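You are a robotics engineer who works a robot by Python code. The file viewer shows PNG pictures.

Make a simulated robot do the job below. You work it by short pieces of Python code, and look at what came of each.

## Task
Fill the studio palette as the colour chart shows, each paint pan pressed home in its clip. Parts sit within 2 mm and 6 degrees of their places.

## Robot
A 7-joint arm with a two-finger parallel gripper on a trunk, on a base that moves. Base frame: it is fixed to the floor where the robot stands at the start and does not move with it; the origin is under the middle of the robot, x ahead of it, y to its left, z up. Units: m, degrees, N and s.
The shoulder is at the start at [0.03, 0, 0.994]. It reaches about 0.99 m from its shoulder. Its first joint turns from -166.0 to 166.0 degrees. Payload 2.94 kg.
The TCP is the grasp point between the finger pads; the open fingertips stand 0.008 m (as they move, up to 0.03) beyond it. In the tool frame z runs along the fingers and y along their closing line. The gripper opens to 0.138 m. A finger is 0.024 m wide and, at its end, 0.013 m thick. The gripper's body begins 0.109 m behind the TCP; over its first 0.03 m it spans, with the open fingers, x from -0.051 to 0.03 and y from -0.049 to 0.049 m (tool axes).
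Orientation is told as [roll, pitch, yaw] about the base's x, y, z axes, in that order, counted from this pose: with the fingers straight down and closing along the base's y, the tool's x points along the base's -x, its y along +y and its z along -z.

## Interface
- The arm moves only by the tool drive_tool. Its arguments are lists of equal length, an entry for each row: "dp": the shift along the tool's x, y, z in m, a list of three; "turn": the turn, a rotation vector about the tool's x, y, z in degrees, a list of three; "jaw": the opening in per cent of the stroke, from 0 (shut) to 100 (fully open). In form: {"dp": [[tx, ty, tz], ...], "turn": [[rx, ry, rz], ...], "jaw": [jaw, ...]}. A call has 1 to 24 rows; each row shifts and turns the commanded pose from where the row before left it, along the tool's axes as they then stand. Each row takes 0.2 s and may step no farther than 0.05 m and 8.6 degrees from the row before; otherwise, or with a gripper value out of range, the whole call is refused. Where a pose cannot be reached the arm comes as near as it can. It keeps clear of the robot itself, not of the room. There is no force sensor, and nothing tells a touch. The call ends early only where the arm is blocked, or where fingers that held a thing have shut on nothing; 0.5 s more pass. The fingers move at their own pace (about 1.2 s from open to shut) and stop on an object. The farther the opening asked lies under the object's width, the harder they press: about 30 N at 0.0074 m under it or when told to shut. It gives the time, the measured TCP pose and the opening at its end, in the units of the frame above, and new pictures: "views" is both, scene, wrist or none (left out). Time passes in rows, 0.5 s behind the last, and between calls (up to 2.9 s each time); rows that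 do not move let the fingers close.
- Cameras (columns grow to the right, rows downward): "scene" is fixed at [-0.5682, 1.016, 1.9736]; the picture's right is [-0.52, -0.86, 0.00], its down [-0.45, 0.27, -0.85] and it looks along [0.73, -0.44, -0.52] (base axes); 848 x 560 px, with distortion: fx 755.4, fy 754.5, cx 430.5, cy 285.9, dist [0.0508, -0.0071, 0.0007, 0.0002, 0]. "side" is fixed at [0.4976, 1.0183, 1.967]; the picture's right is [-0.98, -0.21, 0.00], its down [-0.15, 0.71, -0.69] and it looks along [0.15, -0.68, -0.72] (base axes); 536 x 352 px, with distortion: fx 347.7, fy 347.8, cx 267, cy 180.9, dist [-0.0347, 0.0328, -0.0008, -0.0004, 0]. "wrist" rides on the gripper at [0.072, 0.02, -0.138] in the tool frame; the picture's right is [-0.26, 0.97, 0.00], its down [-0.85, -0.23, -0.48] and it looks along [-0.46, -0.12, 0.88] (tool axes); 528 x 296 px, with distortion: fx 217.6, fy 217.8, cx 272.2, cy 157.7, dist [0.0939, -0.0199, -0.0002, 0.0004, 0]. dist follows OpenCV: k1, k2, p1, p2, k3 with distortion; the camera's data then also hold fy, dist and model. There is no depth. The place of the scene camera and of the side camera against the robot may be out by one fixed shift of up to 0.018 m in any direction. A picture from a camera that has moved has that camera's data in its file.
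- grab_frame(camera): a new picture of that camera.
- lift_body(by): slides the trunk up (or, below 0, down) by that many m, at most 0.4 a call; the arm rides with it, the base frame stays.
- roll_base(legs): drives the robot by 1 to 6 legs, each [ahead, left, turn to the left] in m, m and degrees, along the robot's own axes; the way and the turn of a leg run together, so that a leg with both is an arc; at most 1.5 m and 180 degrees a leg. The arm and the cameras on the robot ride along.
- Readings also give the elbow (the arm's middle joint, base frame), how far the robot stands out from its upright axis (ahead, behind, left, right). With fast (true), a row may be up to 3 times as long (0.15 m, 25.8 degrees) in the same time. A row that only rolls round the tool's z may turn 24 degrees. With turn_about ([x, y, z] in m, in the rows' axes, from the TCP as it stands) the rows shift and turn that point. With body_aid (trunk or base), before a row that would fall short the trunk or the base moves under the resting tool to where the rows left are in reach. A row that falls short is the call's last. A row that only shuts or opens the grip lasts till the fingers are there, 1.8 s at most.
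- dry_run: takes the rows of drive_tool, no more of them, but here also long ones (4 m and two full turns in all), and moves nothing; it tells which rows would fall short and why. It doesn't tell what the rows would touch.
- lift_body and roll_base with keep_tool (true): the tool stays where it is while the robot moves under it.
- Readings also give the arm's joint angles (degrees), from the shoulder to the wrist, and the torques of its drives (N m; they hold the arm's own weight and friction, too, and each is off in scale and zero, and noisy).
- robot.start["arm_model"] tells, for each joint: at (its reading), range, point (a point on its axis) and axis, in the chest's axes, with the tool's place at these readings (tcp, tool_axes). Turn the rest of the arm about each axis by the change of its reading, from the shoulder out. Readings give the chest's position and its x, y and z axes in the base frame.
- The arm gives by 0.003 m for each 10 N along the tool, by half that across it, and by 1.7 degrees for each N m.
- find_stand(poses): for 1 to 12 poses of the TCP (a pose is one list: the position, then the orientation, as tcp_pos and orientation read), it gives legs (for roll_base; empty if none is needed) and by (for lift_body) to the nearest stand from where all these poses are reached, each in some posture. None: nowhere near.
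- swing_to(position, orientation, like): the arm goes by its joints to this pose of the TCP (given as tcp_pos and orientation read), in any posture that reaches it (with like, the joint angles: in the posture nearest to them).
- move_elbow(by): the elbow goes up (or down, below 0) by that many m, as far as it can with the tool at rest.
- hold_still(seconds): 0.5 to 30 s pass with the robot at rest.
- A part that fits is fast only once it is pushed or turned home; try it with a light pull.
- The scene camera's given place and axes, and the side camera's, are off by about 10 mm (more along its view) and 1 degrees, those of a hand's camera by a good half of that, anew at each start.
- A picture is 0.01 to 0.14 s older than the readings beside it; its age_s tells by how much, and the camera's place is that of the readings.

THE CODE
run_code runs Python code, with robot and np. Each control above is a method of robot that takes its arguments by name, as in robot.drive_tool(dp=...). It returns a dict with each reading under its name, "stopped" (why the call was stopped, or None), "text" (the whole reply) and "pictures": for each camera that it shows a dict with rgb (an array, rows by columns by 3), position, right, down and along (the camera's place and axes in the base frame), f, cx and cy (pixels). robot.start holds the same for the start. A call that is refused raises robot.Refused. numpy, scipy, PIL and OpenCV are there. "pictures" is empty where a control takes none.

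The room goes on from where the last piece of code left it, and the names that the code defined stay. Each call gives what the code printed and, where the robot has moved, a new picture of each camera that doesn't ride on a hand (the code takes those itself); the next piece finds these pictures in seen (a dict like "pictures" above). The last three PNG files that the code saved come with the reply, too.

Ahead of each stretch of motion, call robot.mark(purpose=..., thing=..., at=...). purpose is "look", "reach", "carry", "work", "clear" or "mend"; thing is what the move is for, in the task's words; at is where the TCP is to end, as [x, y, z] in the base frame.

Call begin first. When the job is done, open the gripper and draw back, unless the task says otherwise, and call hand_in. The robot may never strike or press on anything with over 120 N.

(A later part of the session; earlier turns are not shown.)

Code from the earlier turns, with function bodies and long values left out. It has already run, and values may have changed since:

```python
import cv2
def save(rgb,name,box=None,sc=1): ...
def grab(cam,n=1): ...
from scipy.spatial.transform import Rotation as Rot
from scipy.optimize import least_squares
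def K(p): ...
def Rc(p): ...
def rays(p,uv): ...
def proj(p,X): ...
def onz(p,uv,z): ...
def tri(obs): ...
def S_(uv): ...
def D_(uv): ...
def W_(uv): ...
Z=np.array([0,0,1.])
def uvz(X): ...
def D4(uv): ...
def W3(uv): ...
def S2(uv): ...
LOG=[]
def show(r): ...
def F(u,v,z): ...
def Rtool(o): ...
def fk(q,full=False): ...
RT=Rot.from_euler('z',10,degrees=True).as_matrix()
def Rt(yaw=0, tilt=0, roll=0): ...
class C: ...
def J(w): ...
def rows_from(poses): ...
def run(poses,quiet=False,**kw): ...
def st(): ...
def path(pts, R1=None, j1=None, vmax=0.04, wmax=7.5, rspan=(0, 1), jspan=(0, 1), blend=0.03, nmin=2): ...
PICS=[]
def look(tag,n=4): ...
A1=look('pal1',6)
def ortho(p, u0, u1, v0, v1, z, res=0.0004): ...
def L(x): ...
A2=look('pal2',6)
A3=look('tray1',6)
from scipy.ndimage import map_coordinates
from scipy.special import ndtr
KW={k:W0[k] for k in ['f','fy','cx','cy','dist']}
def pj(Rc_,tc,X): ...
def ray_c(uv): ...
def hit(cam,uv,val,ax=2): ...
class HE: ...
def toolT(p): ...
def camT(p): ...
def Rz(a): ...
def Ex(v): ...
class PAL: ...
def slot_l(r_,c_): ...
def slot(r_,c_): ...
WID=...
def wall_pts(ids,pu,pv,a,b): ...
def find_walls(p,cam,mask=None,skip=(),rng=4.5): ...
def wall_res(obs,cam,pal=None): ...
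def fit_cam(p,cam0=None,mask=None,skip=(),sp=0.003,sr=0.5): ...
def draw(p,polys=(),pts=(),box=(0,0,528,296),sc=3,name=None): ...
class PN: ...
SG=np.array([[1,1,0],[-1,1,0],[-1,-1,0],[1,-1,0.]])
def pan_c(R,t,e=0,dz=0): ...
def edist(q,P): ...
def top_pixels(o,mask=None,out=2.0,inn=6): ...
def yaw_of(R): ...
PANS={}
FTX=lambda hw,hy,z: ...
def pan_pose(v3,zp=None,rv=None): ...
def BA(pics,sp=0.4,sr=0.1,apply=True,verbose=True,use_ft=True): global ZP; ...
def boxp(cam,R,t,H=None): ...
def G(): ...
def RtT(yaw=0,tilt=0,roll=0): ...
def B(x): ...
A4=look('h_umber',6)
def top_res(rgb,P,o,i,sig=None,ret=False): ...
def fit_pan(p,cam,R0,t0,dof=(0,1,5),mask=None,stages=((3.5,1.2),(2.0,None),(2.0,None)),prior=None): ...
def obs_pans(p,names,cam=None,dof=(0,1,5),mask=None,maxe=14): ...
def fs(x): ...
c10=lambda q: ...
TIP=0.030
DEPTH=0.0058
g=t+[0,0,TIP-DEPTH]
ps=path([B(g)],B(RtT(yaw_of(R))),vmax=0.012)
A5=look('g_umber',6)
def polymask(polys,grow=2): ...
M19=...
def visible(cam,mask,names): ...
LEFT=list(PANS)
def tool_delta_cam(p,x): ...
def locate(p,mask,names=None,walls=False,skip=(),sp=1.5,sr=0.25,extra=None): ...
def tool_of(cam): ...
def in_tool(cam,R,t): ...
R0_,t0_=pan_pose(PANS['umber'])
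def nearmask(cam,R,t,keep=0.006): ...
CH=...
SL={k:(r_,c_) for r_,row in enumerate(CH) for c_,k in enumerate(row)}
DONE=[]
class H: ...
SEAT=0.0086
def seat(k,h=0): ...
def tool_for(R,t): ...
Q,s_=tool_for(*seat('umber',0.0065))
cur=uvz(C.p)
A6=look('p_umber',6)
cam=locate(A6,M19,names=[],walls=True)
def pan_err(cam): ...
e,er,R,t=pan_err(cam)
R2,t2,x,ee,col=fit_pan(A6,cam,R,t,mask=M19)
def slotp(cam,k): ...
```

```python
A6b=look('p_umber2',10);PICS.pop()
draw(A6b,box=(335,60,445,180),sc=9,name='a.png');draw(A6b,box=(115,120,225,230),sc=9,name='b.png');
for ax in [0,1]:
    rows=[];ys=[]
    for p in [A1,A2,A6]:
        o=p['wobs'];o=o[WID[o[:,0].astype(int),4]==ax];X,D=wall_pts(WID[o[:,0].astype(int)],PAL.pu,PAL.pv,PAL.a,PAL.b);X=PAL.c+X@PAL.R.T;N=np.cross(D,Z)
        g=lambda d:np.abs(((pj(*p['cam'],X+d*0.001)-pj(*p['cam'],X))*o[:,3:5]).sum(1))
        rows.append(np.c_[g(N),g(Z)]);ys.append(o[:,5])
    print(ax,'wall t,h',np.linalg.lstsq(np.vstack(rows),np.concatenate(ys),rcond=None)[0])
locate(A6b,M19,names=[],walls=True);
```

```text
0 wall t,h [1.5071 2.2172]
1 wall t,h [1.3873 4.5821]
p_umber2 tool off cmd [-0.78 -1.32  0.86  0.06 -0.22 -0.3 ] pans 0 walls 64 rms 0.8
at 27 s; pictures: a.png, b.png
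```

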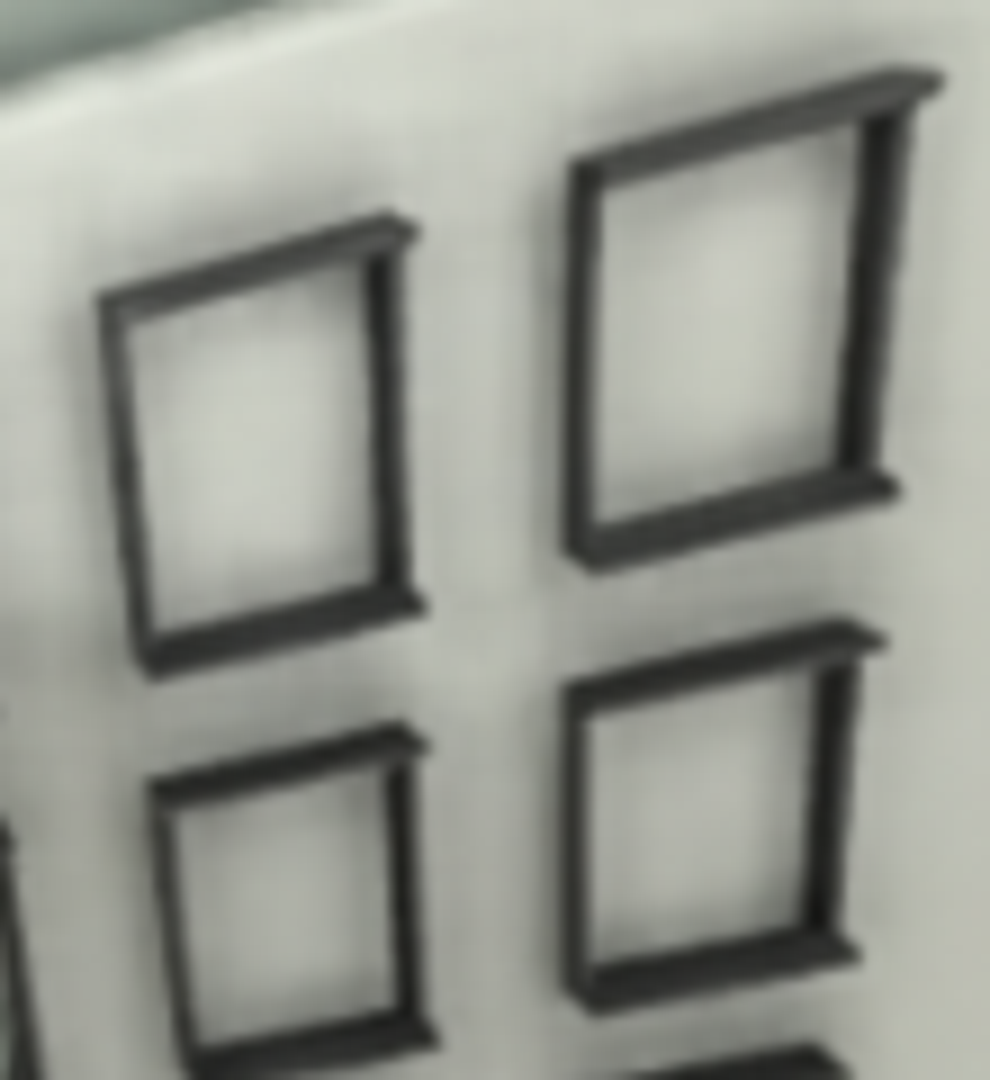

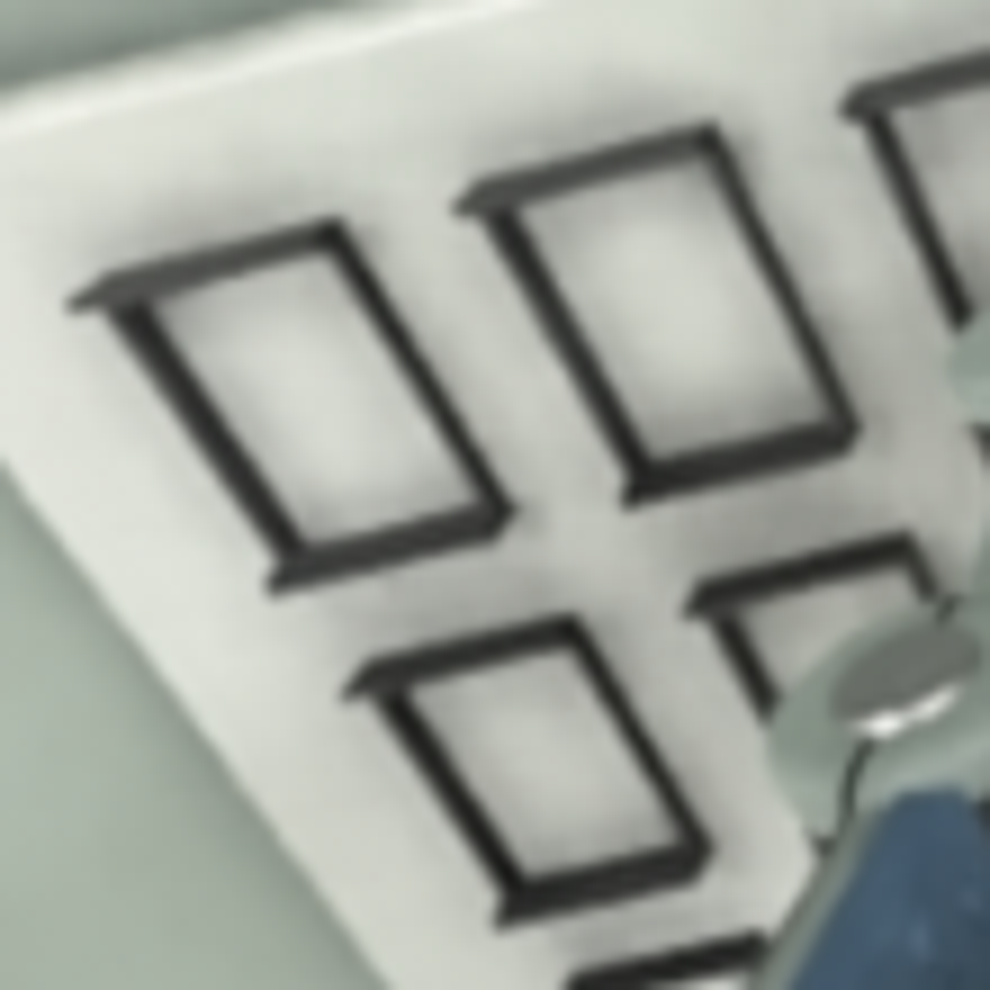

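```python
def clip_boxes(a,b,t,he,hs):
    o=[]
    for s_ in (1,-1):
        o.append(np.array([[s_*(a+i*t/2),j*(b+t/2),k*he] for i in(-1,1) for j in(-1,1) for k in(0,1)]))
        o.append(np.array([[i*(a-t/2),s_*(b+j*t/2),k*hs] for i in(-1,1) for j in(-1,1) for k in(0,1)]))
    return o
from scipy.ndimage import gaussian_filter
cl=[(2,0),(2,1),(1,0),(1,1),(0,0),(0,1),(2,6),(2,5),(1,6)]
cam0=A6b['cam'];pat=[]
for rc in cl:
    c=slot(*rc);q=pj(*cam0,c+SG*[PAL.a+.0055,PAL.b+.0055,0]);lo=np.floor(q.min(0)).astype(int);hi=np.ceil(q.max(0)).astype(int)
    xx,yy=np.meshgrid(np.arange(lo[0],hi[0]+.1,.5),np.arange(lo[1],hi[1]+.1,.5));P=np.c_[xx.ravel(),yy.ravel()]
    Pi=np.c_[xx[::2,::2].ravel(),yy[::2,::2].ravel()].astype(int);k=edist(q,Pi)[0].min(1)>0
    pat.append((c,xx.shape,P,Pi[k],k))
def fc(x):
    cam=(Ex(x[9:12])@cam0[0],cam0[1]+x[6:9]/1000);out=[]
    for c,sh,P,Pi,k in pat:
        covs=[];rem=np.ones(len(P));bx=clip_boxes(*x[:5]/1000)
        for b in [bx[0],bx[2],bx[1],bx[3]]:
            q=pj(*cam,c-[0,0,0.0012]+b@PAL.R.T);h=q[cv2.convexHull(q.astype(np.float32),returnPoints=False).ravel()]
            cv=ndtr(edist(h,P)[0].min(1)/0.25);covs.append(cv*rem);rem=rem*(1-cv)
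        bl=lambda a,s_:gaussian_filter(a.reshape(sh),2*s_)[::2,::2].ravel()[k]
        cs=[bl(c_,x[5]) for c_ in covs];bg=1-sum(cs);d=(Pi-Pi.mean(0))/20
        A=np.array(cs+[bg,bg*d[:,0],bg*d[:,1],bg*d[:,0]**2,bg*d[:,1]**2,bg*d[:,0]*d[:,1]]+[bg*bl(c_,4) for c_ in covs]).T
        Y=A6b['rgb'][Pi[:,1],Pi[:,0]].mean(1)
        out.append(A@np.linalg.lstsq(A,Y,rcond=None)[0]-Y)
    return np.concatenate(out)/4
so=least_squares(fc,np.r_[16.3,10.8,1.5,6,2.5,.7,np.zeros(6)],diff_step=None,loss='soft_l1',max_nfev=15);print(so.x,np.std(so.fun)*4)
camR=(Ex(so.x[9:12])@cam0[0],cam0[1]+so.x[6:9]/1000)
print(pan_err(camR)[:2])
```

```text
[16.3503 10.9414  1.4396  5.3886  2.3447  0.6814  0.1148 -0.1185 -0.1497  0.037  -0.1651 -0.0089] 7.079732143467391
(array([-0.1273, -1.32  ,  7.3828]), array([ 0.096 , -0.3823, -0.3124]))
at 27 s; pictures: none, as the robot has not moved
```

```python
def wall_pts(ids,pu,pv,a,b):
    X=np.c_[(1-ids[:,0])*pu+ids[:,2]*a,(3-ids[:,1])*pv+ids[:,3]*b,ids[:,4]*0.0015]
    D=np.zeros_like(X);D[np.arange(len(ids)),ids[:,4].astype(int)]=1
    return X,D
def find_walls(p,cam,mask=None,skip=(),rng=4.5):
    rgb=p['rgb'];g=rgb.mean(2);sat=rgb.max(2)-rgb.min(2);mf=None if mask is None else mask.astype(float)
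    X,D=wall_pts(WID,PAL.pu,PAL.pv,PAL.a,PAL.b);X=PAL.c+X@PAL.R.T;D=D@PAL.R.T
    a=pj(*cam,X-0.004*D);b=pj(*cam,X+0.004*D);m=pj(*cam,X)
    mn=pj(*cam,X+0.0015*np.cross(D,Z))-m;mz=pj(*cam,X+(0.0025+0.003*WID[:,4:5])*Z)-m
    out=[];offs=np.arange(-rng-8,rng+8.01,0.25)
    for i in range(len(X)):
        if (WID[i,0],WID[i,1]) in skip: continue
        if not(10<m[i,0]<517 and 10<m[i,1]<285): continue
        d=b[i]-a[i];n=np.array([-d[1],d[0]])/np.linalg.norm(d);w=abs(mn[i]@n)+abs(mz[i]@n)
        P=m[i]+np.linspace(-.5,.5,11)[:,None,None]*d+offs[None,:,None]*n
        pr=map_coordinates(g,[P[...,1],P[...,0]],order=1,mode='nearest').mean(0)
        sm=np.convolve(pr,np.ones(2*int(w*2)+1),'same')
        cand=np.where(np.abs(offs)<=rng)[0];k=cand[np.argmin(sm[cand])]
        if abs(offs[k])>=rng: continue
        sl=np.abs(offs-offs[k])<=w/2+1.75
        if map_coordinates(sat,[P[:,sl,1],P[:,sl,0]],order=1).max()>30: continue
        if mf is not None and map_coordinates(mf,[P[:,sl,1],P[:,sl,0]],order=1).max()>0: continue
        xs=offs[sl];y=pr[sl];best=None
        for o in offs[k]+np.arange(-.8,.81,0.04):
            l=1-ndtr((xs-o+w/2)/0.8);r_=ndtr((xs-o-w/2)/0.8);A=np.c_[l,r_,1-l-r_]
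            c=np.linalg.solve(A.T@A,A.T@y);e=np.sqrt(np.mean((A@c-y)**2))
            if best is None or e<best[0]:best=(e,o,c)
        e,o,c=best;bg=min(c[:2])
        if c[2]>0.6*bg or abs(c[0]-c[1])>0.3*bg or e>0.08*bg: continue
        out.append(np.r_[i,m[i]+o*n,n,e/bg])
    return np.array(out).reshape(-1,6)
PAL.c=PAL.c-[0.0006,0,0.0003]
for p in [A1,A2]: print(fit_cam(p)[1:])
locate(A6,M19,names=[],walls=True)
BA(PICS,sp=0.8,sr=0.15)
SEAT=0.00875
cam=locate(A5,M19);R0_,t0_=pan_pose(PANS['umber'])
R,t,x,e,col=fit_pan(A5,cam,R0_,t0_,mask=M19);H.R,H.t=in_tool(cam,R,t);print(x,H.t)
cam=locate(A6,M19,names=[],walls=True);print(pan_err(cam)[:2])
```

```text
(array([-1.4201, -0.1606, -0.5798,  0.0855, -0.2745, -0.056 ]), 113, np.float64(0.07952288498190428))
(array([ 0.4393, -0.0823, -0.4239, -0.0418,  0.0681,  0.1109]), 100, np.float64(0.13438363095339578))
p_umber tool off cmd [-0.82 -1.36  0.41  0.07 -0.37 -0.31] pans 0 walls 72 rms 0.67
HE [-4.8215 -2.14    7.5827 -0.4477  0.3462 -0.3077] sd [0.6793 0.5119 1.3773 0.1233 0.1331 0.139 ]
pal [665.6722 244.0921 859.9092  -0.0305  -0.077    0.0327  46.9291  37.1075  16.2851  10.846  865.2151] sd [0.841  0.6715 1.8036 0.0946 0.0863 0.1333 0.2301 0.1785 0.0855 0.0561 1.5848]
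ft [11.36   69.1542  7.9185  1.0002]
('pal1', array([-0.04,  0.28, -0.13,  0.04, -0.03, -0.02]), np.float64(0.07), np.float64(0.07))
('pal2', array([ 0.62,  0.18, -0.45, -0.05,  0.18,  0.15]), np.float64(0.12), np.float64(0.08))
('tray1', array([-1.21,  0.59, -0.46,  0.01,  0.22, -0.02]), None, np.float64(0.05))
('h_umber', array([-0.04,  0.39, -0.01,  0.02, -0.02,  0.11]), None, np.float64(0.05))
('g_umber', array([ 0.9 , -0.95,  0.59, -0.01, -0.07, -0.09]), None, np.float64(0.08))
('p_umber', array([-0.37, -1.12,  0.55,  0.06, -0.12, -0.24]), np.float64(0.13), None)
g_umber tool off cmd [ 0.89 -0.94  0.58 -0.02 -0.09 -0.09] pans 6 walls 0 rms 0.25
[-0.1562 -1.4978 -0.2581] [ 0.0014 -0.0002  0.0247]
p_umber tool off cmd [-0.39 -1.12  0.54  0.06 -0.13 -0.25] pans 0 walls 71 rms 0.59
(array([-0.2649, -1.3151,  7.5828]), array([ 0.0578, -0.2215, -0.3031]))
at 27 s; pictures: none, as the robot has not moved
```

```python
def corrected(e,er,h):
    # command that brings the held pan to the clip's axis, h mm above its seat
    R,t=RT.T@C.R,RT.T@C.p;c=t+R@H.t
    R2=Ex(-np.array(er))@R;c2=c+PAL.R@(np.array([0,0,h])-e)/1000
    return B(c2-R2@H.t),B(R2)
e,er,_,_=pan_err(cam)
p_,R_=corrected(e,er,6.3)
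run([(p_,R_,0)])
A7=look('p_umber2',3);cam=locate(A7,M19,names=[],walls=True);print(pan_err(cam)[:2])
```

```text
t 27.5 cmd [0.6204 0.2454 0.8991] err mm [-0.5 -0.2  2.2] deg [-0.27  0.09  0.11] w 0.0194 q [62.2, 45.4, 68.3, 138.3, -68.2, 45.9, 58.0] tq [-0.51, -10.85, 5.43, -3.52, 0.05, 0.08, -0.04] chest z 1.1644 []
p_umber2 tool off cmd [-0.59 -0.39  0.94 -0.29 -0.05  0.02] pans 0 walls 68 rms 0.6
(array([-0.2344,  0.5697,  6.7112]), array([-0.3558,  0.0834,  0.2649]))
at 27 s; pictures: scene, side
```

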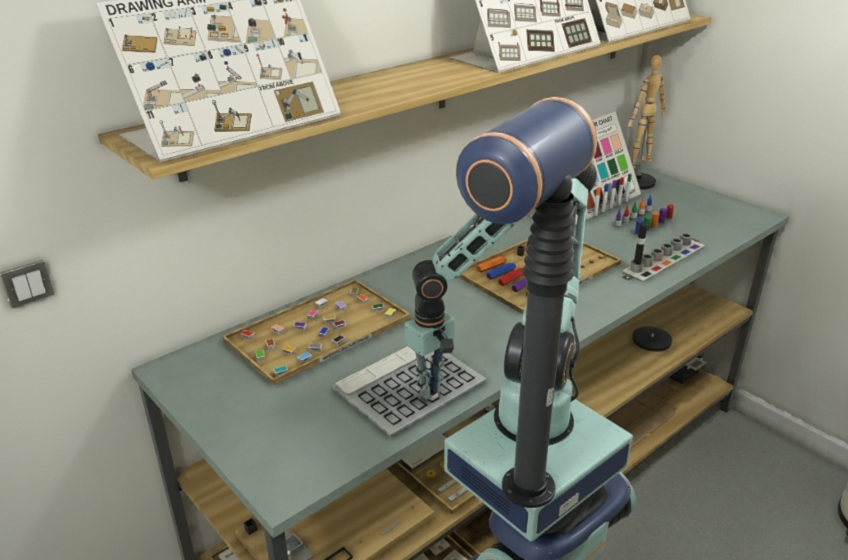

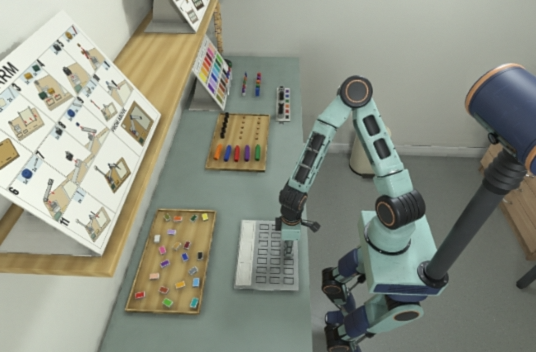

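```python
e,er,_,_=pan_err(cam)
p_,R_=corrected(e*[.7,.6,1],er*0.4,3.2)
run(path([p_],R_,vmax=0.003))
A8=look('p_umber3',3);cam=locate(A8,M19,names=[],walls=True);e,er,R,t=pan_err(cam);print(e,er)
print(fit_pan(A8,cam,R,t,mask=M19)[2:4])
draw(A8,boxp(cam,R,t),box=(200,90,340,190),sc=8,name='b.png');
```

```text
t 28.6 cmd [0.6206 0.245  0.8956] err mm [0.4 0.5 0.9] deg [ 0.09 -0.17  0.12] w 0.0194 q [62.1, 45.8, 67.5, 138.4, -69.2, 45.0, 58.3] tq [-0.65, -11.36, 6.21, -3.25, -0.11, -0.07, -0.05] chest z 1.1644 []
p_umber3 tool off cmd [-0.48 -0.57  0.44  0.01 -0.32  0.01] pans 0 walls 70 rms 0.57
[0.1481 0.1789 2.6824] [ 0.0906 -0.2196  0.1547]
(array([ 0.0307, -0.0149, -0.2725]), np.float64(6.976781170720511))
at 29 s; pictures: scene, side, b.png
```

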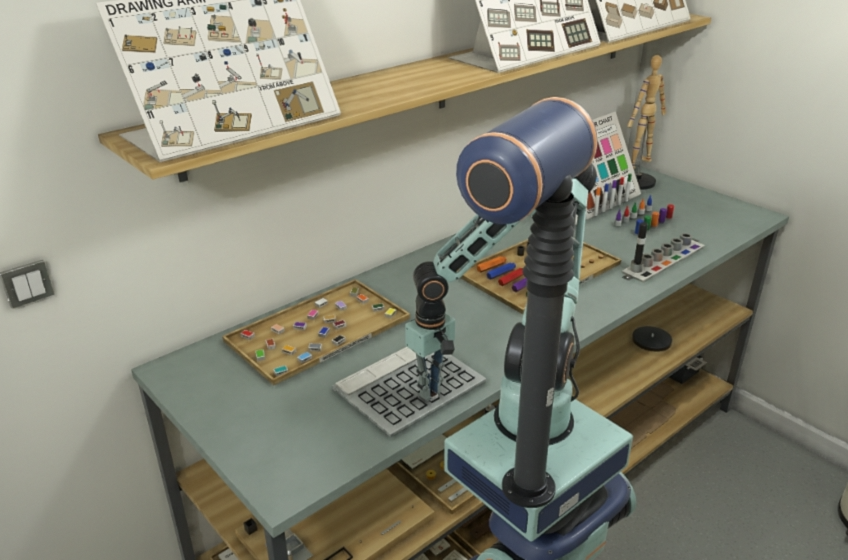

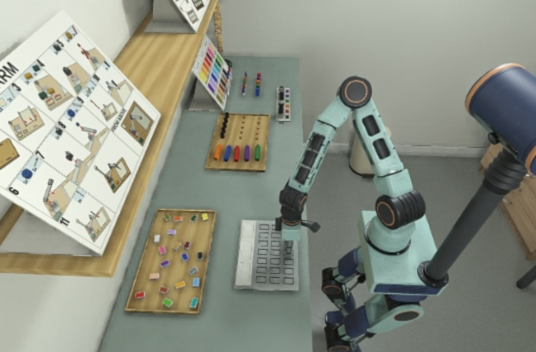

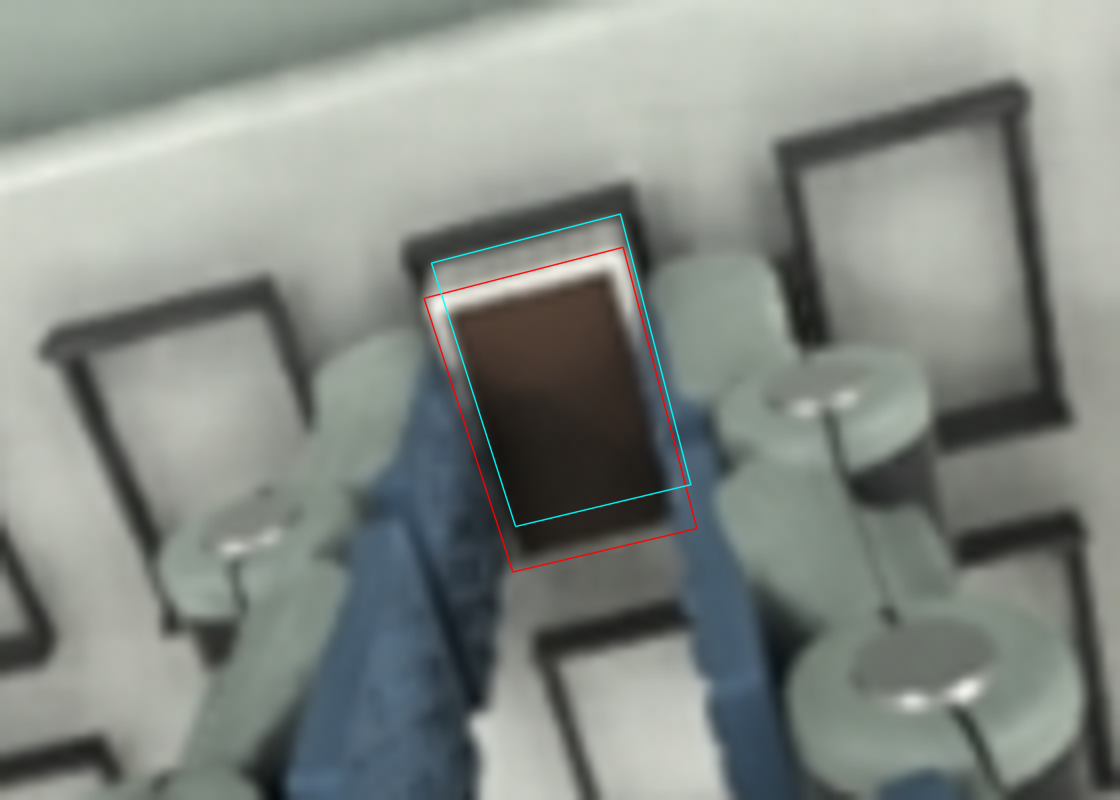

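```python
def meas(tag,n=3,name=None):
    p=look(tag,n);cam=locate(p,H.mask,names=[],walls=True,skip=[SL[k] for k in DONE]+[SL[H.k]]);e,er,R,t=pan_err(cam)
    x,ee=fit_pan(p,cam,R,t,mask=H.mask)[2:4]
    print('   pan err',np.round(e,2),np.round(er,2),'in-hand shift',np.round(x,2),round(ee,1))
    if name: draw(p,boxp(cam,R,t),box=(200,90,340,190),sc=8,name=name)
    return e,er
H.mask=M19
p_,R_=corrected(e*[.3,.3,1],er*0,-2.0)
robot.mark(purpose='work',thing='umber paint pan',at=L(corrected(e,er*0,0)[0]))
run(path([p_],R_,vmax=0.003))
e,er=meas('press1',name='a.png')
```

```text
t 29.4 cmd [0.6205 0.245  0.8909] err mm [ 0.8 -0.4  3.1] deg [-0.01 -0.07  0.22] w 0.0194 q [61.6, 46.0, 67.0, 138.3, -69.5, 45.0, 58.5] tq [-2.14, -8.91, 4.22, -2.41, -0.25, -0.93, 0.04] chest z 1.1646 []
press1 tool off cmd [-0.56 -0.61  3.47 -0.02 -0.21  0.03] pans 0 walls 67 rms 0.59
   pan err [-0.02  0.07  1.03] [ 0.06 -0.11  0.17] in-hand shift [ 0.04 -0.02 -0.24] 6.9
at 29 s; pictures: scene, side, a.png
```

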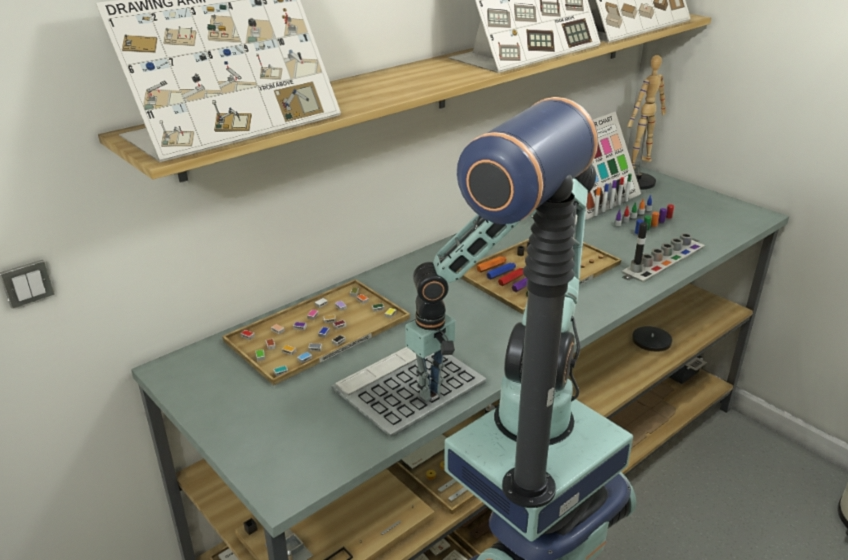

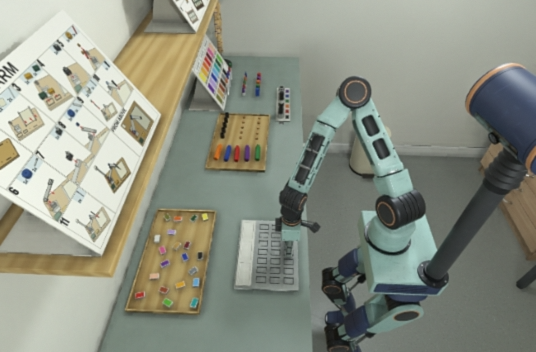

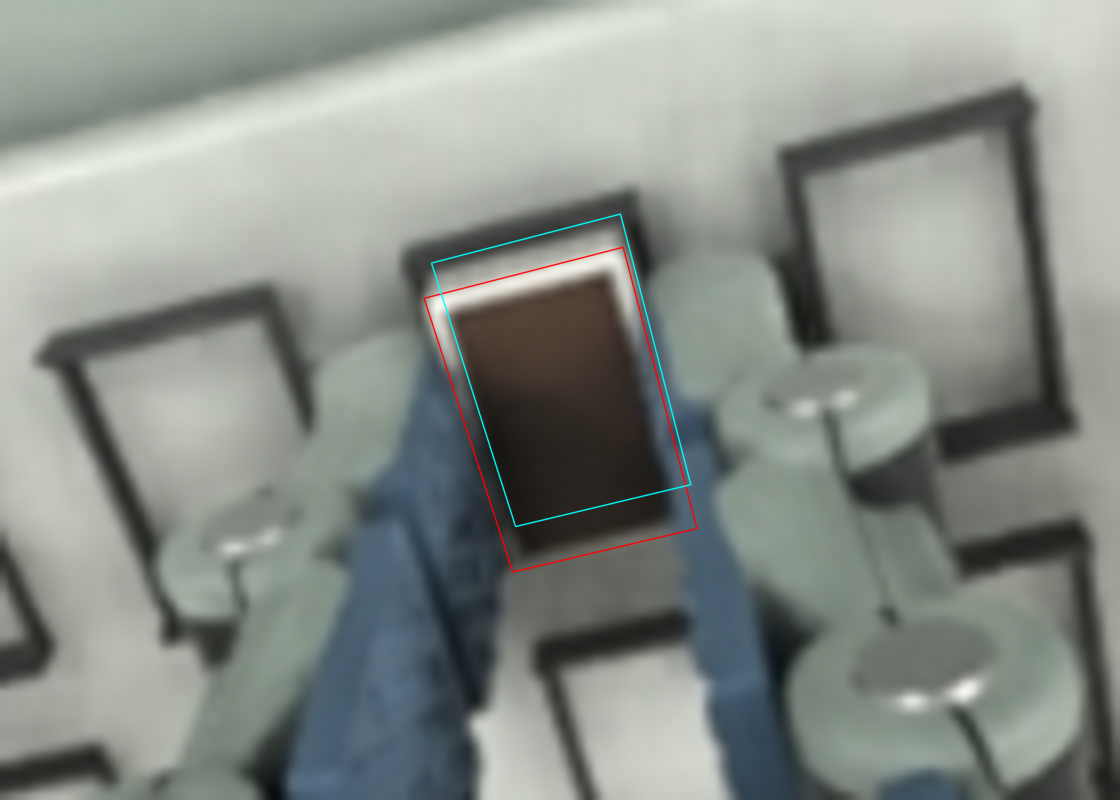

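```python
def force(r,r0):
    q=np.array(r['joint angles']);f=lambda q:(lambda p,R:p+R[:,2]*0.03)(*fk(q))
    Jm=np.array([(f(q+0.01*np.eye(7)[i])-f(q))/np.radians(0.01) for i in range(7)])
    w=1/np.array([.25,.3,.3,.2,.1,.1,.05])
    return -np.linalg.lstsq(Jm*w[:,None],(np.array(r['joint torques'])-r0['joint torques'])*w,rcond=None)[0]
rfree=LOG[-2][3];print(force(C.r,rfree))
run(path([C.p-[0,0,0.004]],vmax=0.003))
e,er=meas('press2',name='a.png');print(force(C.r,rfree))
```

```text
[-2.0674 -2.3016 14.6893]
t 30.3 cmd [0.6205 0.245  0.8869] err mm [ 0.8 -0.3  7.1] deg [-0.11 -0.07  0.22] w 0.0194 q [61.4, 46.0, 66.8, 138.2, -69.5, 45.0, 58.7] tq [-2.03, -6.95, 2.05, -1.63, -0.3, -1.28, 0.01] chest z 1.1644 []
press2 tool off cmd [-0.56 -0.54  7.45 -0.14 -0.24  0.02] pans 0 walls 67 rms 0.58
   pan err [-0.01  0.08  1.01] [-0.06 -0.14  0.16] in-hand shift [ 0.02 -0.05 -0.26] 6.9
[-3.1483 -2.7516 26.9048]
at 30 s; pictures: scene, side, a.png
```

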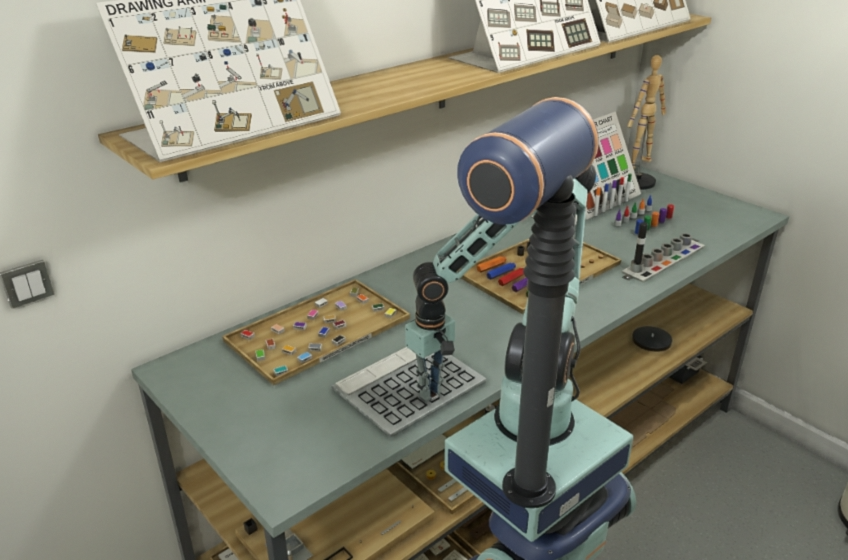

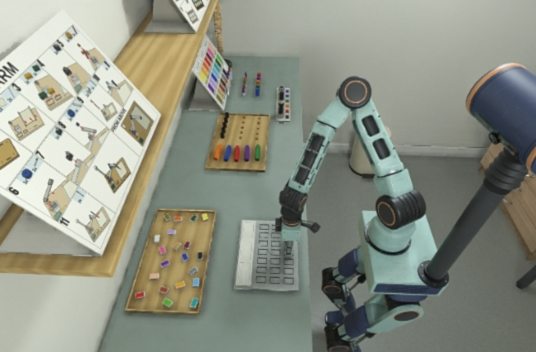

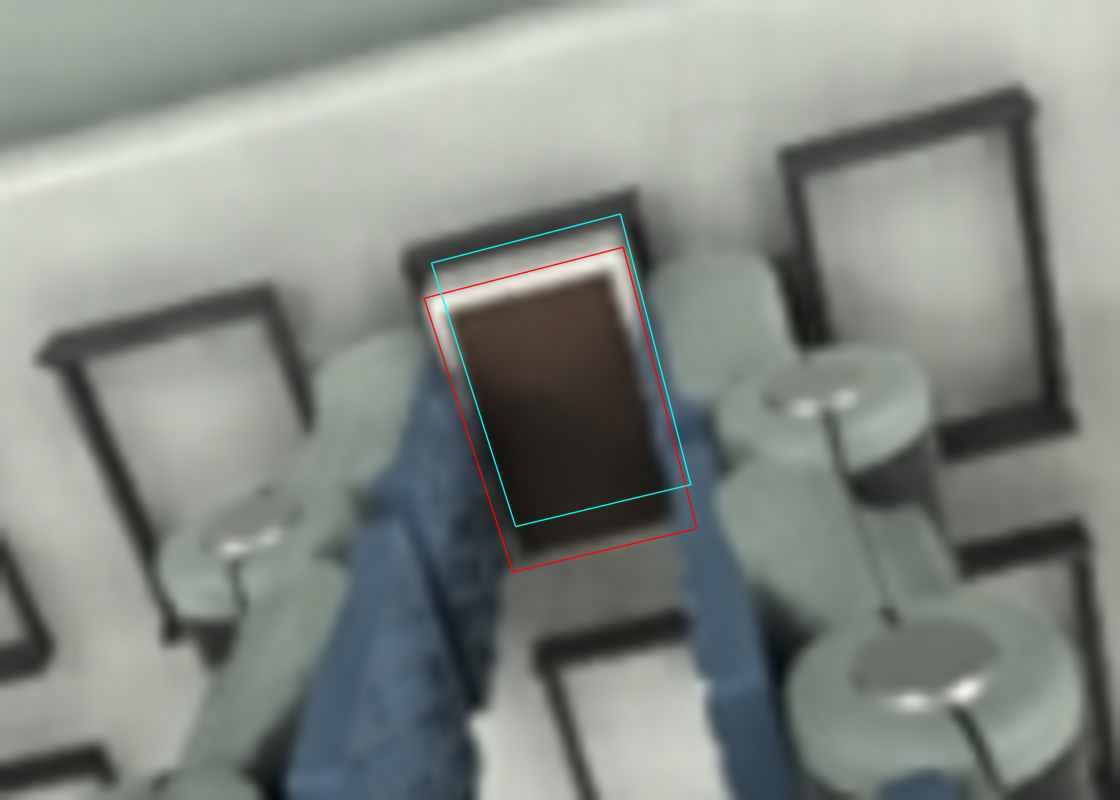

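```python
run(path([C.p+[0,0,0.0084]],vmax=0.005))
e,er=meas('pull',name='a.png');print(force(C.r,rfree))
```

```text
t 31.3 cmd [0.6205 0.245  0.8953] err mm [ 0.9 -0.5 -1.3] deg [-0.11  0.03  0.22] w 0.0194 q [61.6, 45.7, 67.0, 138.3, -69.1, 44.9, 58.4] tq [-0.52, -11.31, 7.47, -5.54, -0.51, -0.5, -0.01] chest z 1.1651 []
pull tool off cmd [-0.51 -0.61 -0.96 -0.14 -0.14 -0.02] pans 0 walls 69 rms 0.59
   pan err [0.   0.03 1.01] [-0.05 -0.04  0.13] in-hand shift [ 0.03 -0.07 -0.32] 6.7
[-3.1195 -0.1204 -2.069 ]
at 31 s; pictures: scene, side, a.png
```

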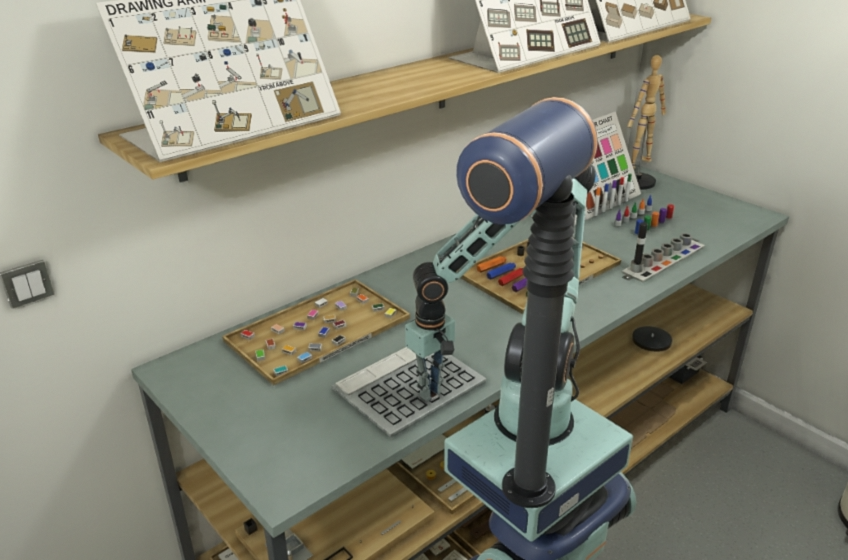

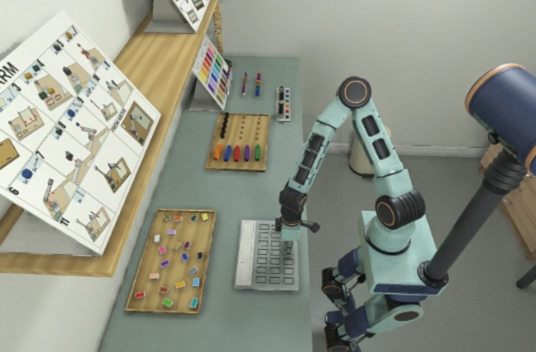

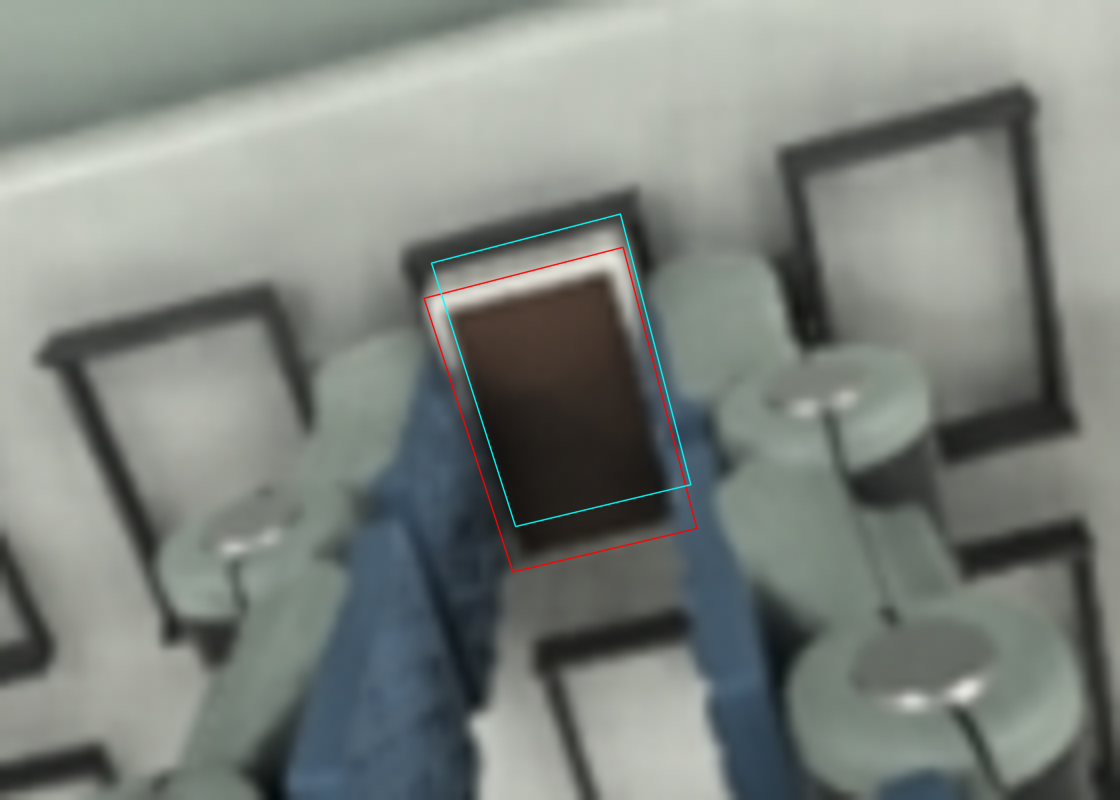

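```python
run([(C.p+[0,0,0.0011],C.R,0)])
e,er=meas('pull2');print(force(C.r,rfree))
a=PICS[-1]['rgb'];b=PICS[-3]['rgb']
save(np.clip(128+4*(a-b),0,255),'a.png',None,2)
```

```text
t 31.8 cmd [0.6205 0.245  0.8964] err mm [ 1.8 -0.4  0.4] deg [-0.21  0.23  0.02] w 0.0194 q [61.7, 45.7, 67.3, 138.0, -68.5, 45.3, 57.9] tq [-0.31, -11.04, 6.29, -4.57, -0.58, -0.47, -0.01] chest z 1.1654 []
pull2 tool off cmd [-0.09 -0.47 -0.13 -0.14  0.06 -0.06] pans 0 walls 67 rms 0.6
   pan err [0.34 0.16 2.95] [-0.06  0.16  0.09] in-hand shift [ 0.02 -0.06 -0.3 ] 6.8
[-2.8087  0.1954  2.7727]
at 32 s; pictures: scene, side, a.png
```

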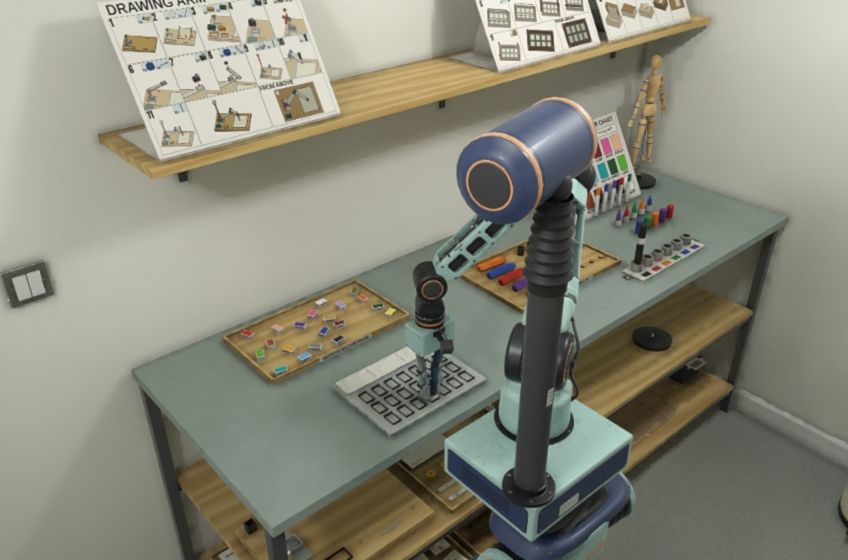

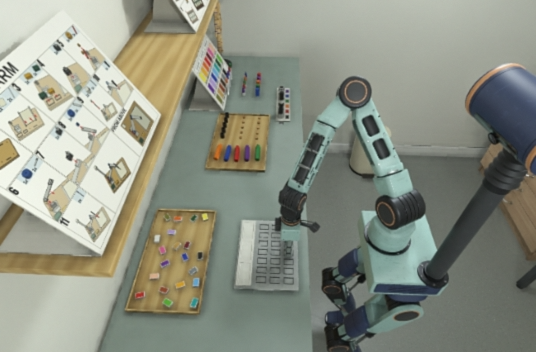

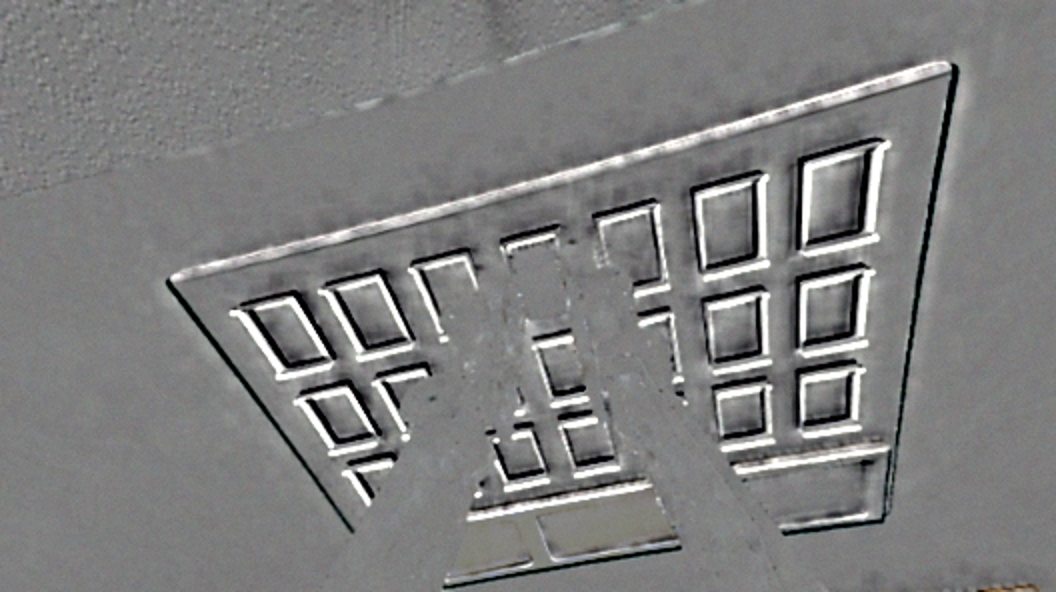

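```python
SEAT=0.00975;PN.H=0.0108
robot.mark(purpose='mend',thing='umber paint pan',at=L(C.p-[0,0,0.002]))
run(path([C.p+[0,0,0.007]],vmax=0.006))
e,er=meas('clear')
p_,R_=corrected(e*[.5,.5,1],er*0.3,3.2)
run(path([p_],R_,vmax=0.005))
e,er=meas('mouth');rfree=C.r
```

```text
t 32.8 cmd [0.6205 0.245  0.9034] err mm [1.2 1.5 0.6] deg [-0.01  0.03  0.12] w 0.0194 q [62.6, 44.8, 68.7, 138.2, -67.1, 45.6, 57.0] tq [-0.87, -10.6, 5.58, -3.63, 0.01, 0.04, -0.02] chest z 1.1654 []
clear tool off cmd [ 0.1   0.31 -0.25 -0.11 -0.14 -0.03] pans 0 walls 70 rms 0.54
   pan err [0.62 0.95 8.82] [-0.03 -0.04  0.12] in-hand shift [ 0.02 -0.07 -0.44] 7.3
t 33.7 cmd [0.6202 0.2445 0.8978] err mm [0.8 1.4 0.4] deg [-0.02 -0.18  0.05] w 0.0194 q [61.9, 45.3, 67.4, 138.3, -68.3, 45.0, 57.8] tq [-0.46, -10.35, 5.75, -3.39, -0.08, -0.06, -0.01] chest z 1.1654 []
mouth tool off cmd [-0.03  0.03 -0.22 -0.12 -0.12 -0.04] pans 0 walls 68 rms 0.56
   pan err [0.17 0.19 3.23] [-0.03 -0.    0.07] in-hand shift [ 0.02 -0.06 -0.35] 7.1
at 34 s; pictures: scene, side
```

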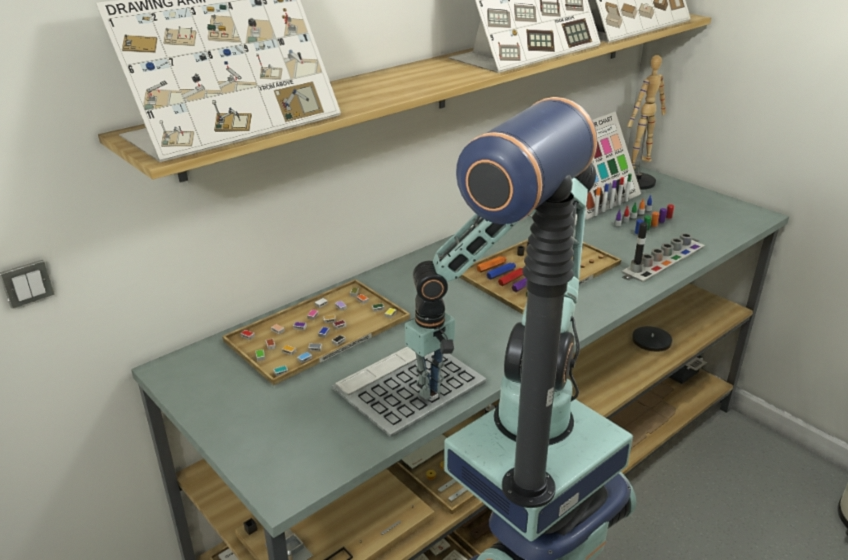

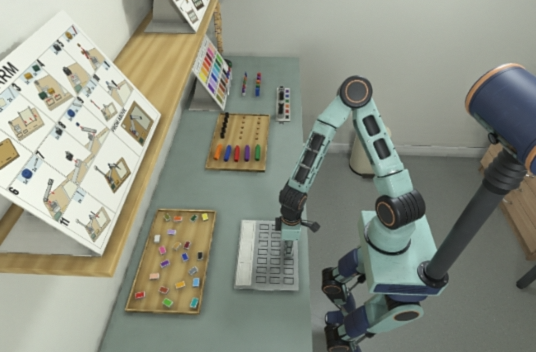

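```python
zseat=C.p[2]-e[2]/1000
for h in [1.0,0.2,-0.8,-2.0,-6.0]:
    p_=C.p.copy();p_[2]=zseat+h/1000
    run(path([p_],vmax=0.004,nmin=1),quiet=True)
    print('h',h,np.round(force(C.r,rfree),1),C.r['chest position'],C.r['joint torques']);e,er=meas('press')
```

```text
h 1.0 [0.6 0.3 1.3] [0.2243, 0.3071, 1.1658] [-0.44, -10.39, 5.28, -2.76, -0.08, 0.08, 0.01]
press tool off cmd [-0.35  0.28 -0.11 -0.13 -0.11 -0.01] pans 0 walls 67 rms 0.58
   pan err [-0.15  0.43  1.11] [-0.04 -0.    0.1 ] in-hand shift [ 0.02 -0.06 -0.37] 7.4
h 0.2 [ 0.7  0.  -0.3] [0.2245, 0.3072, 1.1657] [-1.05, -10.83, 5.37, -2.91, -0.02, 0.06, 0.05]
press tool off cmd [-0.14 -0.03 -0.49 -0.08 -0.13 -0.01] pans 0 walls 66 rms 0.57
   pan err [ 0.06  0.15 -0.07] [ 0.01 -0.02  0.09] in-hand shift [ 0.02 -0.06 -0.39] 7.0
h -0.8 [-0.2 -0.2  4.2] [0.2241, 0.3072, 1.1658] [-1.02, -10.01, 4.7, -2.97, -0.08, -0.15, 0.08]
press tool off cmd [-0.36 -0.02  0.46 -0.13 -0.11  0.  ] pans 0 walls 67 rms 0.58
   pan err [-0.16  0.14 -0.12] [-0.05  0.    0.11] in-hand shift [ 0.01 -0.06 -0.4 ] 6.9
h -2.0 [-1.3 -1.9  8.9] [0.2238, 0.307, 1.1658] [-1.16, -8.85, 4.76, -2.74, -0.14, -0.79, -0.04]
press tool off cmd [-0.18 -0.06  1.79 -0.25 -0.08  0.01] pans 0 walls 69 rms 0.58
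   pan err [0.   0.04 0.01] [-0.16  0.03  0.11] in-hand shift [ 0.03 -0.08 -0.39] 7.2
h -6.0 [-0.7 -1.  19.7] [0.2224, 0.3063, 1.1661] [-0.61, -7.79, 2.05, -1.03, -0.16, -0.62, 0.05]
press tool off cmd [-0.2  -0.05  5.78 -0.24 -0.13  0.03] pans 0 walls 69 rms 0.56
   pan err [0.   0.05 0.  ] [-0.15 -0.01  0.13] in-hand shift [ 0.02 -0.08 -0.39] 6.5
at 37 s; pictures: scene, side
```

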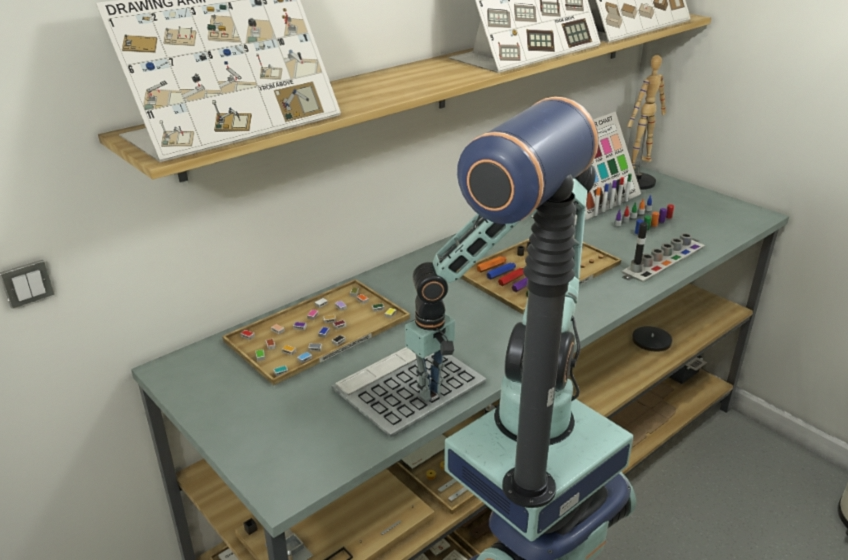

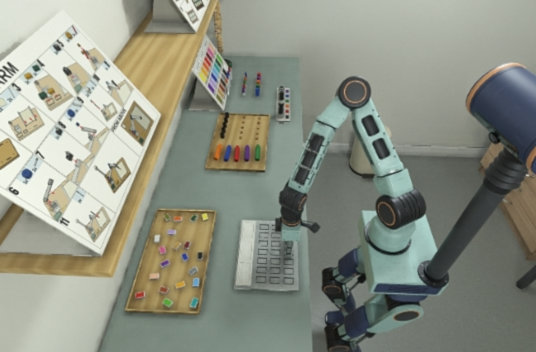

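```python
robot.mark(purpose='work',thing='umber paint pan',at=L([C.p[0],C.p[1],zseat]))
p_=C.p.copy();p_[2]=zseat+0.0006
run(path([p_],vmax=0.005))
e,er=meas('pull');print(force(C.r,rfree))
for nm,a,b in [('near right outer',(517,462),(416,331)),('near right inner',(537,467),(446,340)),('far right outer',(752,821),(790,843))]:
    ps_=[]
    for p,q in [(A3,a),(A4,b)]:
        d=dict(KW);d.update(position=p['bacam'][1],right=p['bacam'][0][:,0],down=p['bacam'][0][:,1],along=p['bacam'][0][:,2]);ps_.append((d,W3(q)))
    print(nm,tri(ps_))
def orthoc(p,cam,u0,u1,v0,v1,z,res=0.0004):
    us=np.arange(u1,u0,-res);vs=np.arange(v1,v0,-res);vv,uu=np.meshgrid(vs,us)
    m=pj(*cam,np.c_[uu.ravel(),vv.ravel(),np.full(uu.size,z)]).astype(np.float32).reshape(uu.shape+(2,))
    return np.clip(cv2.remap(p['rgb'].astype(np.float32),m[...,0],m[...,1],cv2.INTER_CUBIC),0,255)
save(np.vstack([orthoc(p,p['bacam'],0.88,0.98,0.04,0.52,0.867,0.0003) for p in [A1,A2,A3]]),'a.png')
```

```text
t 37.6 cmd [0.6202 0.2445 0.8951] err mm [ 1.2  1.1 -0.4] deg [-0.22 -0.08  0.15] w 0.0194 q [61.5, 46.0, 66.9, 138.3, -69.4, 45.1, 58.7] tq [-1.59, -11.04, 5.98, -3.81, 0.05, -0.55, 0.11] chest z 1.1636 []
pull tool off cmd [-0.19 -0.11 -0.78 -0.18 -0.08  0.  ] pans 0 walls 68 rms 0.54
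   pan err [-0.    0.02  0.04] [-0.09  0.03  0.11] in-hand shift [ 0.02 -0.08 -0.42] 7.0
[-0.5679 -1.4514 -1.841 ]
near right outer (array([0.9091, 0.0652, 0.8676]), [array([-0.,  0.]), array([ 0., -0.])])
near right inner (array([0.9137, 0.0708, 0.8674]), [array([-0.2,  0.1]), array([ 0.3, -0.2])])
far right outer (array([1.1423, 0.0681, 0.8665]), [array([ 0., -0.]), array([-0.1,  0. ])])
at 38 s; pictures: scene, side, a.png
```

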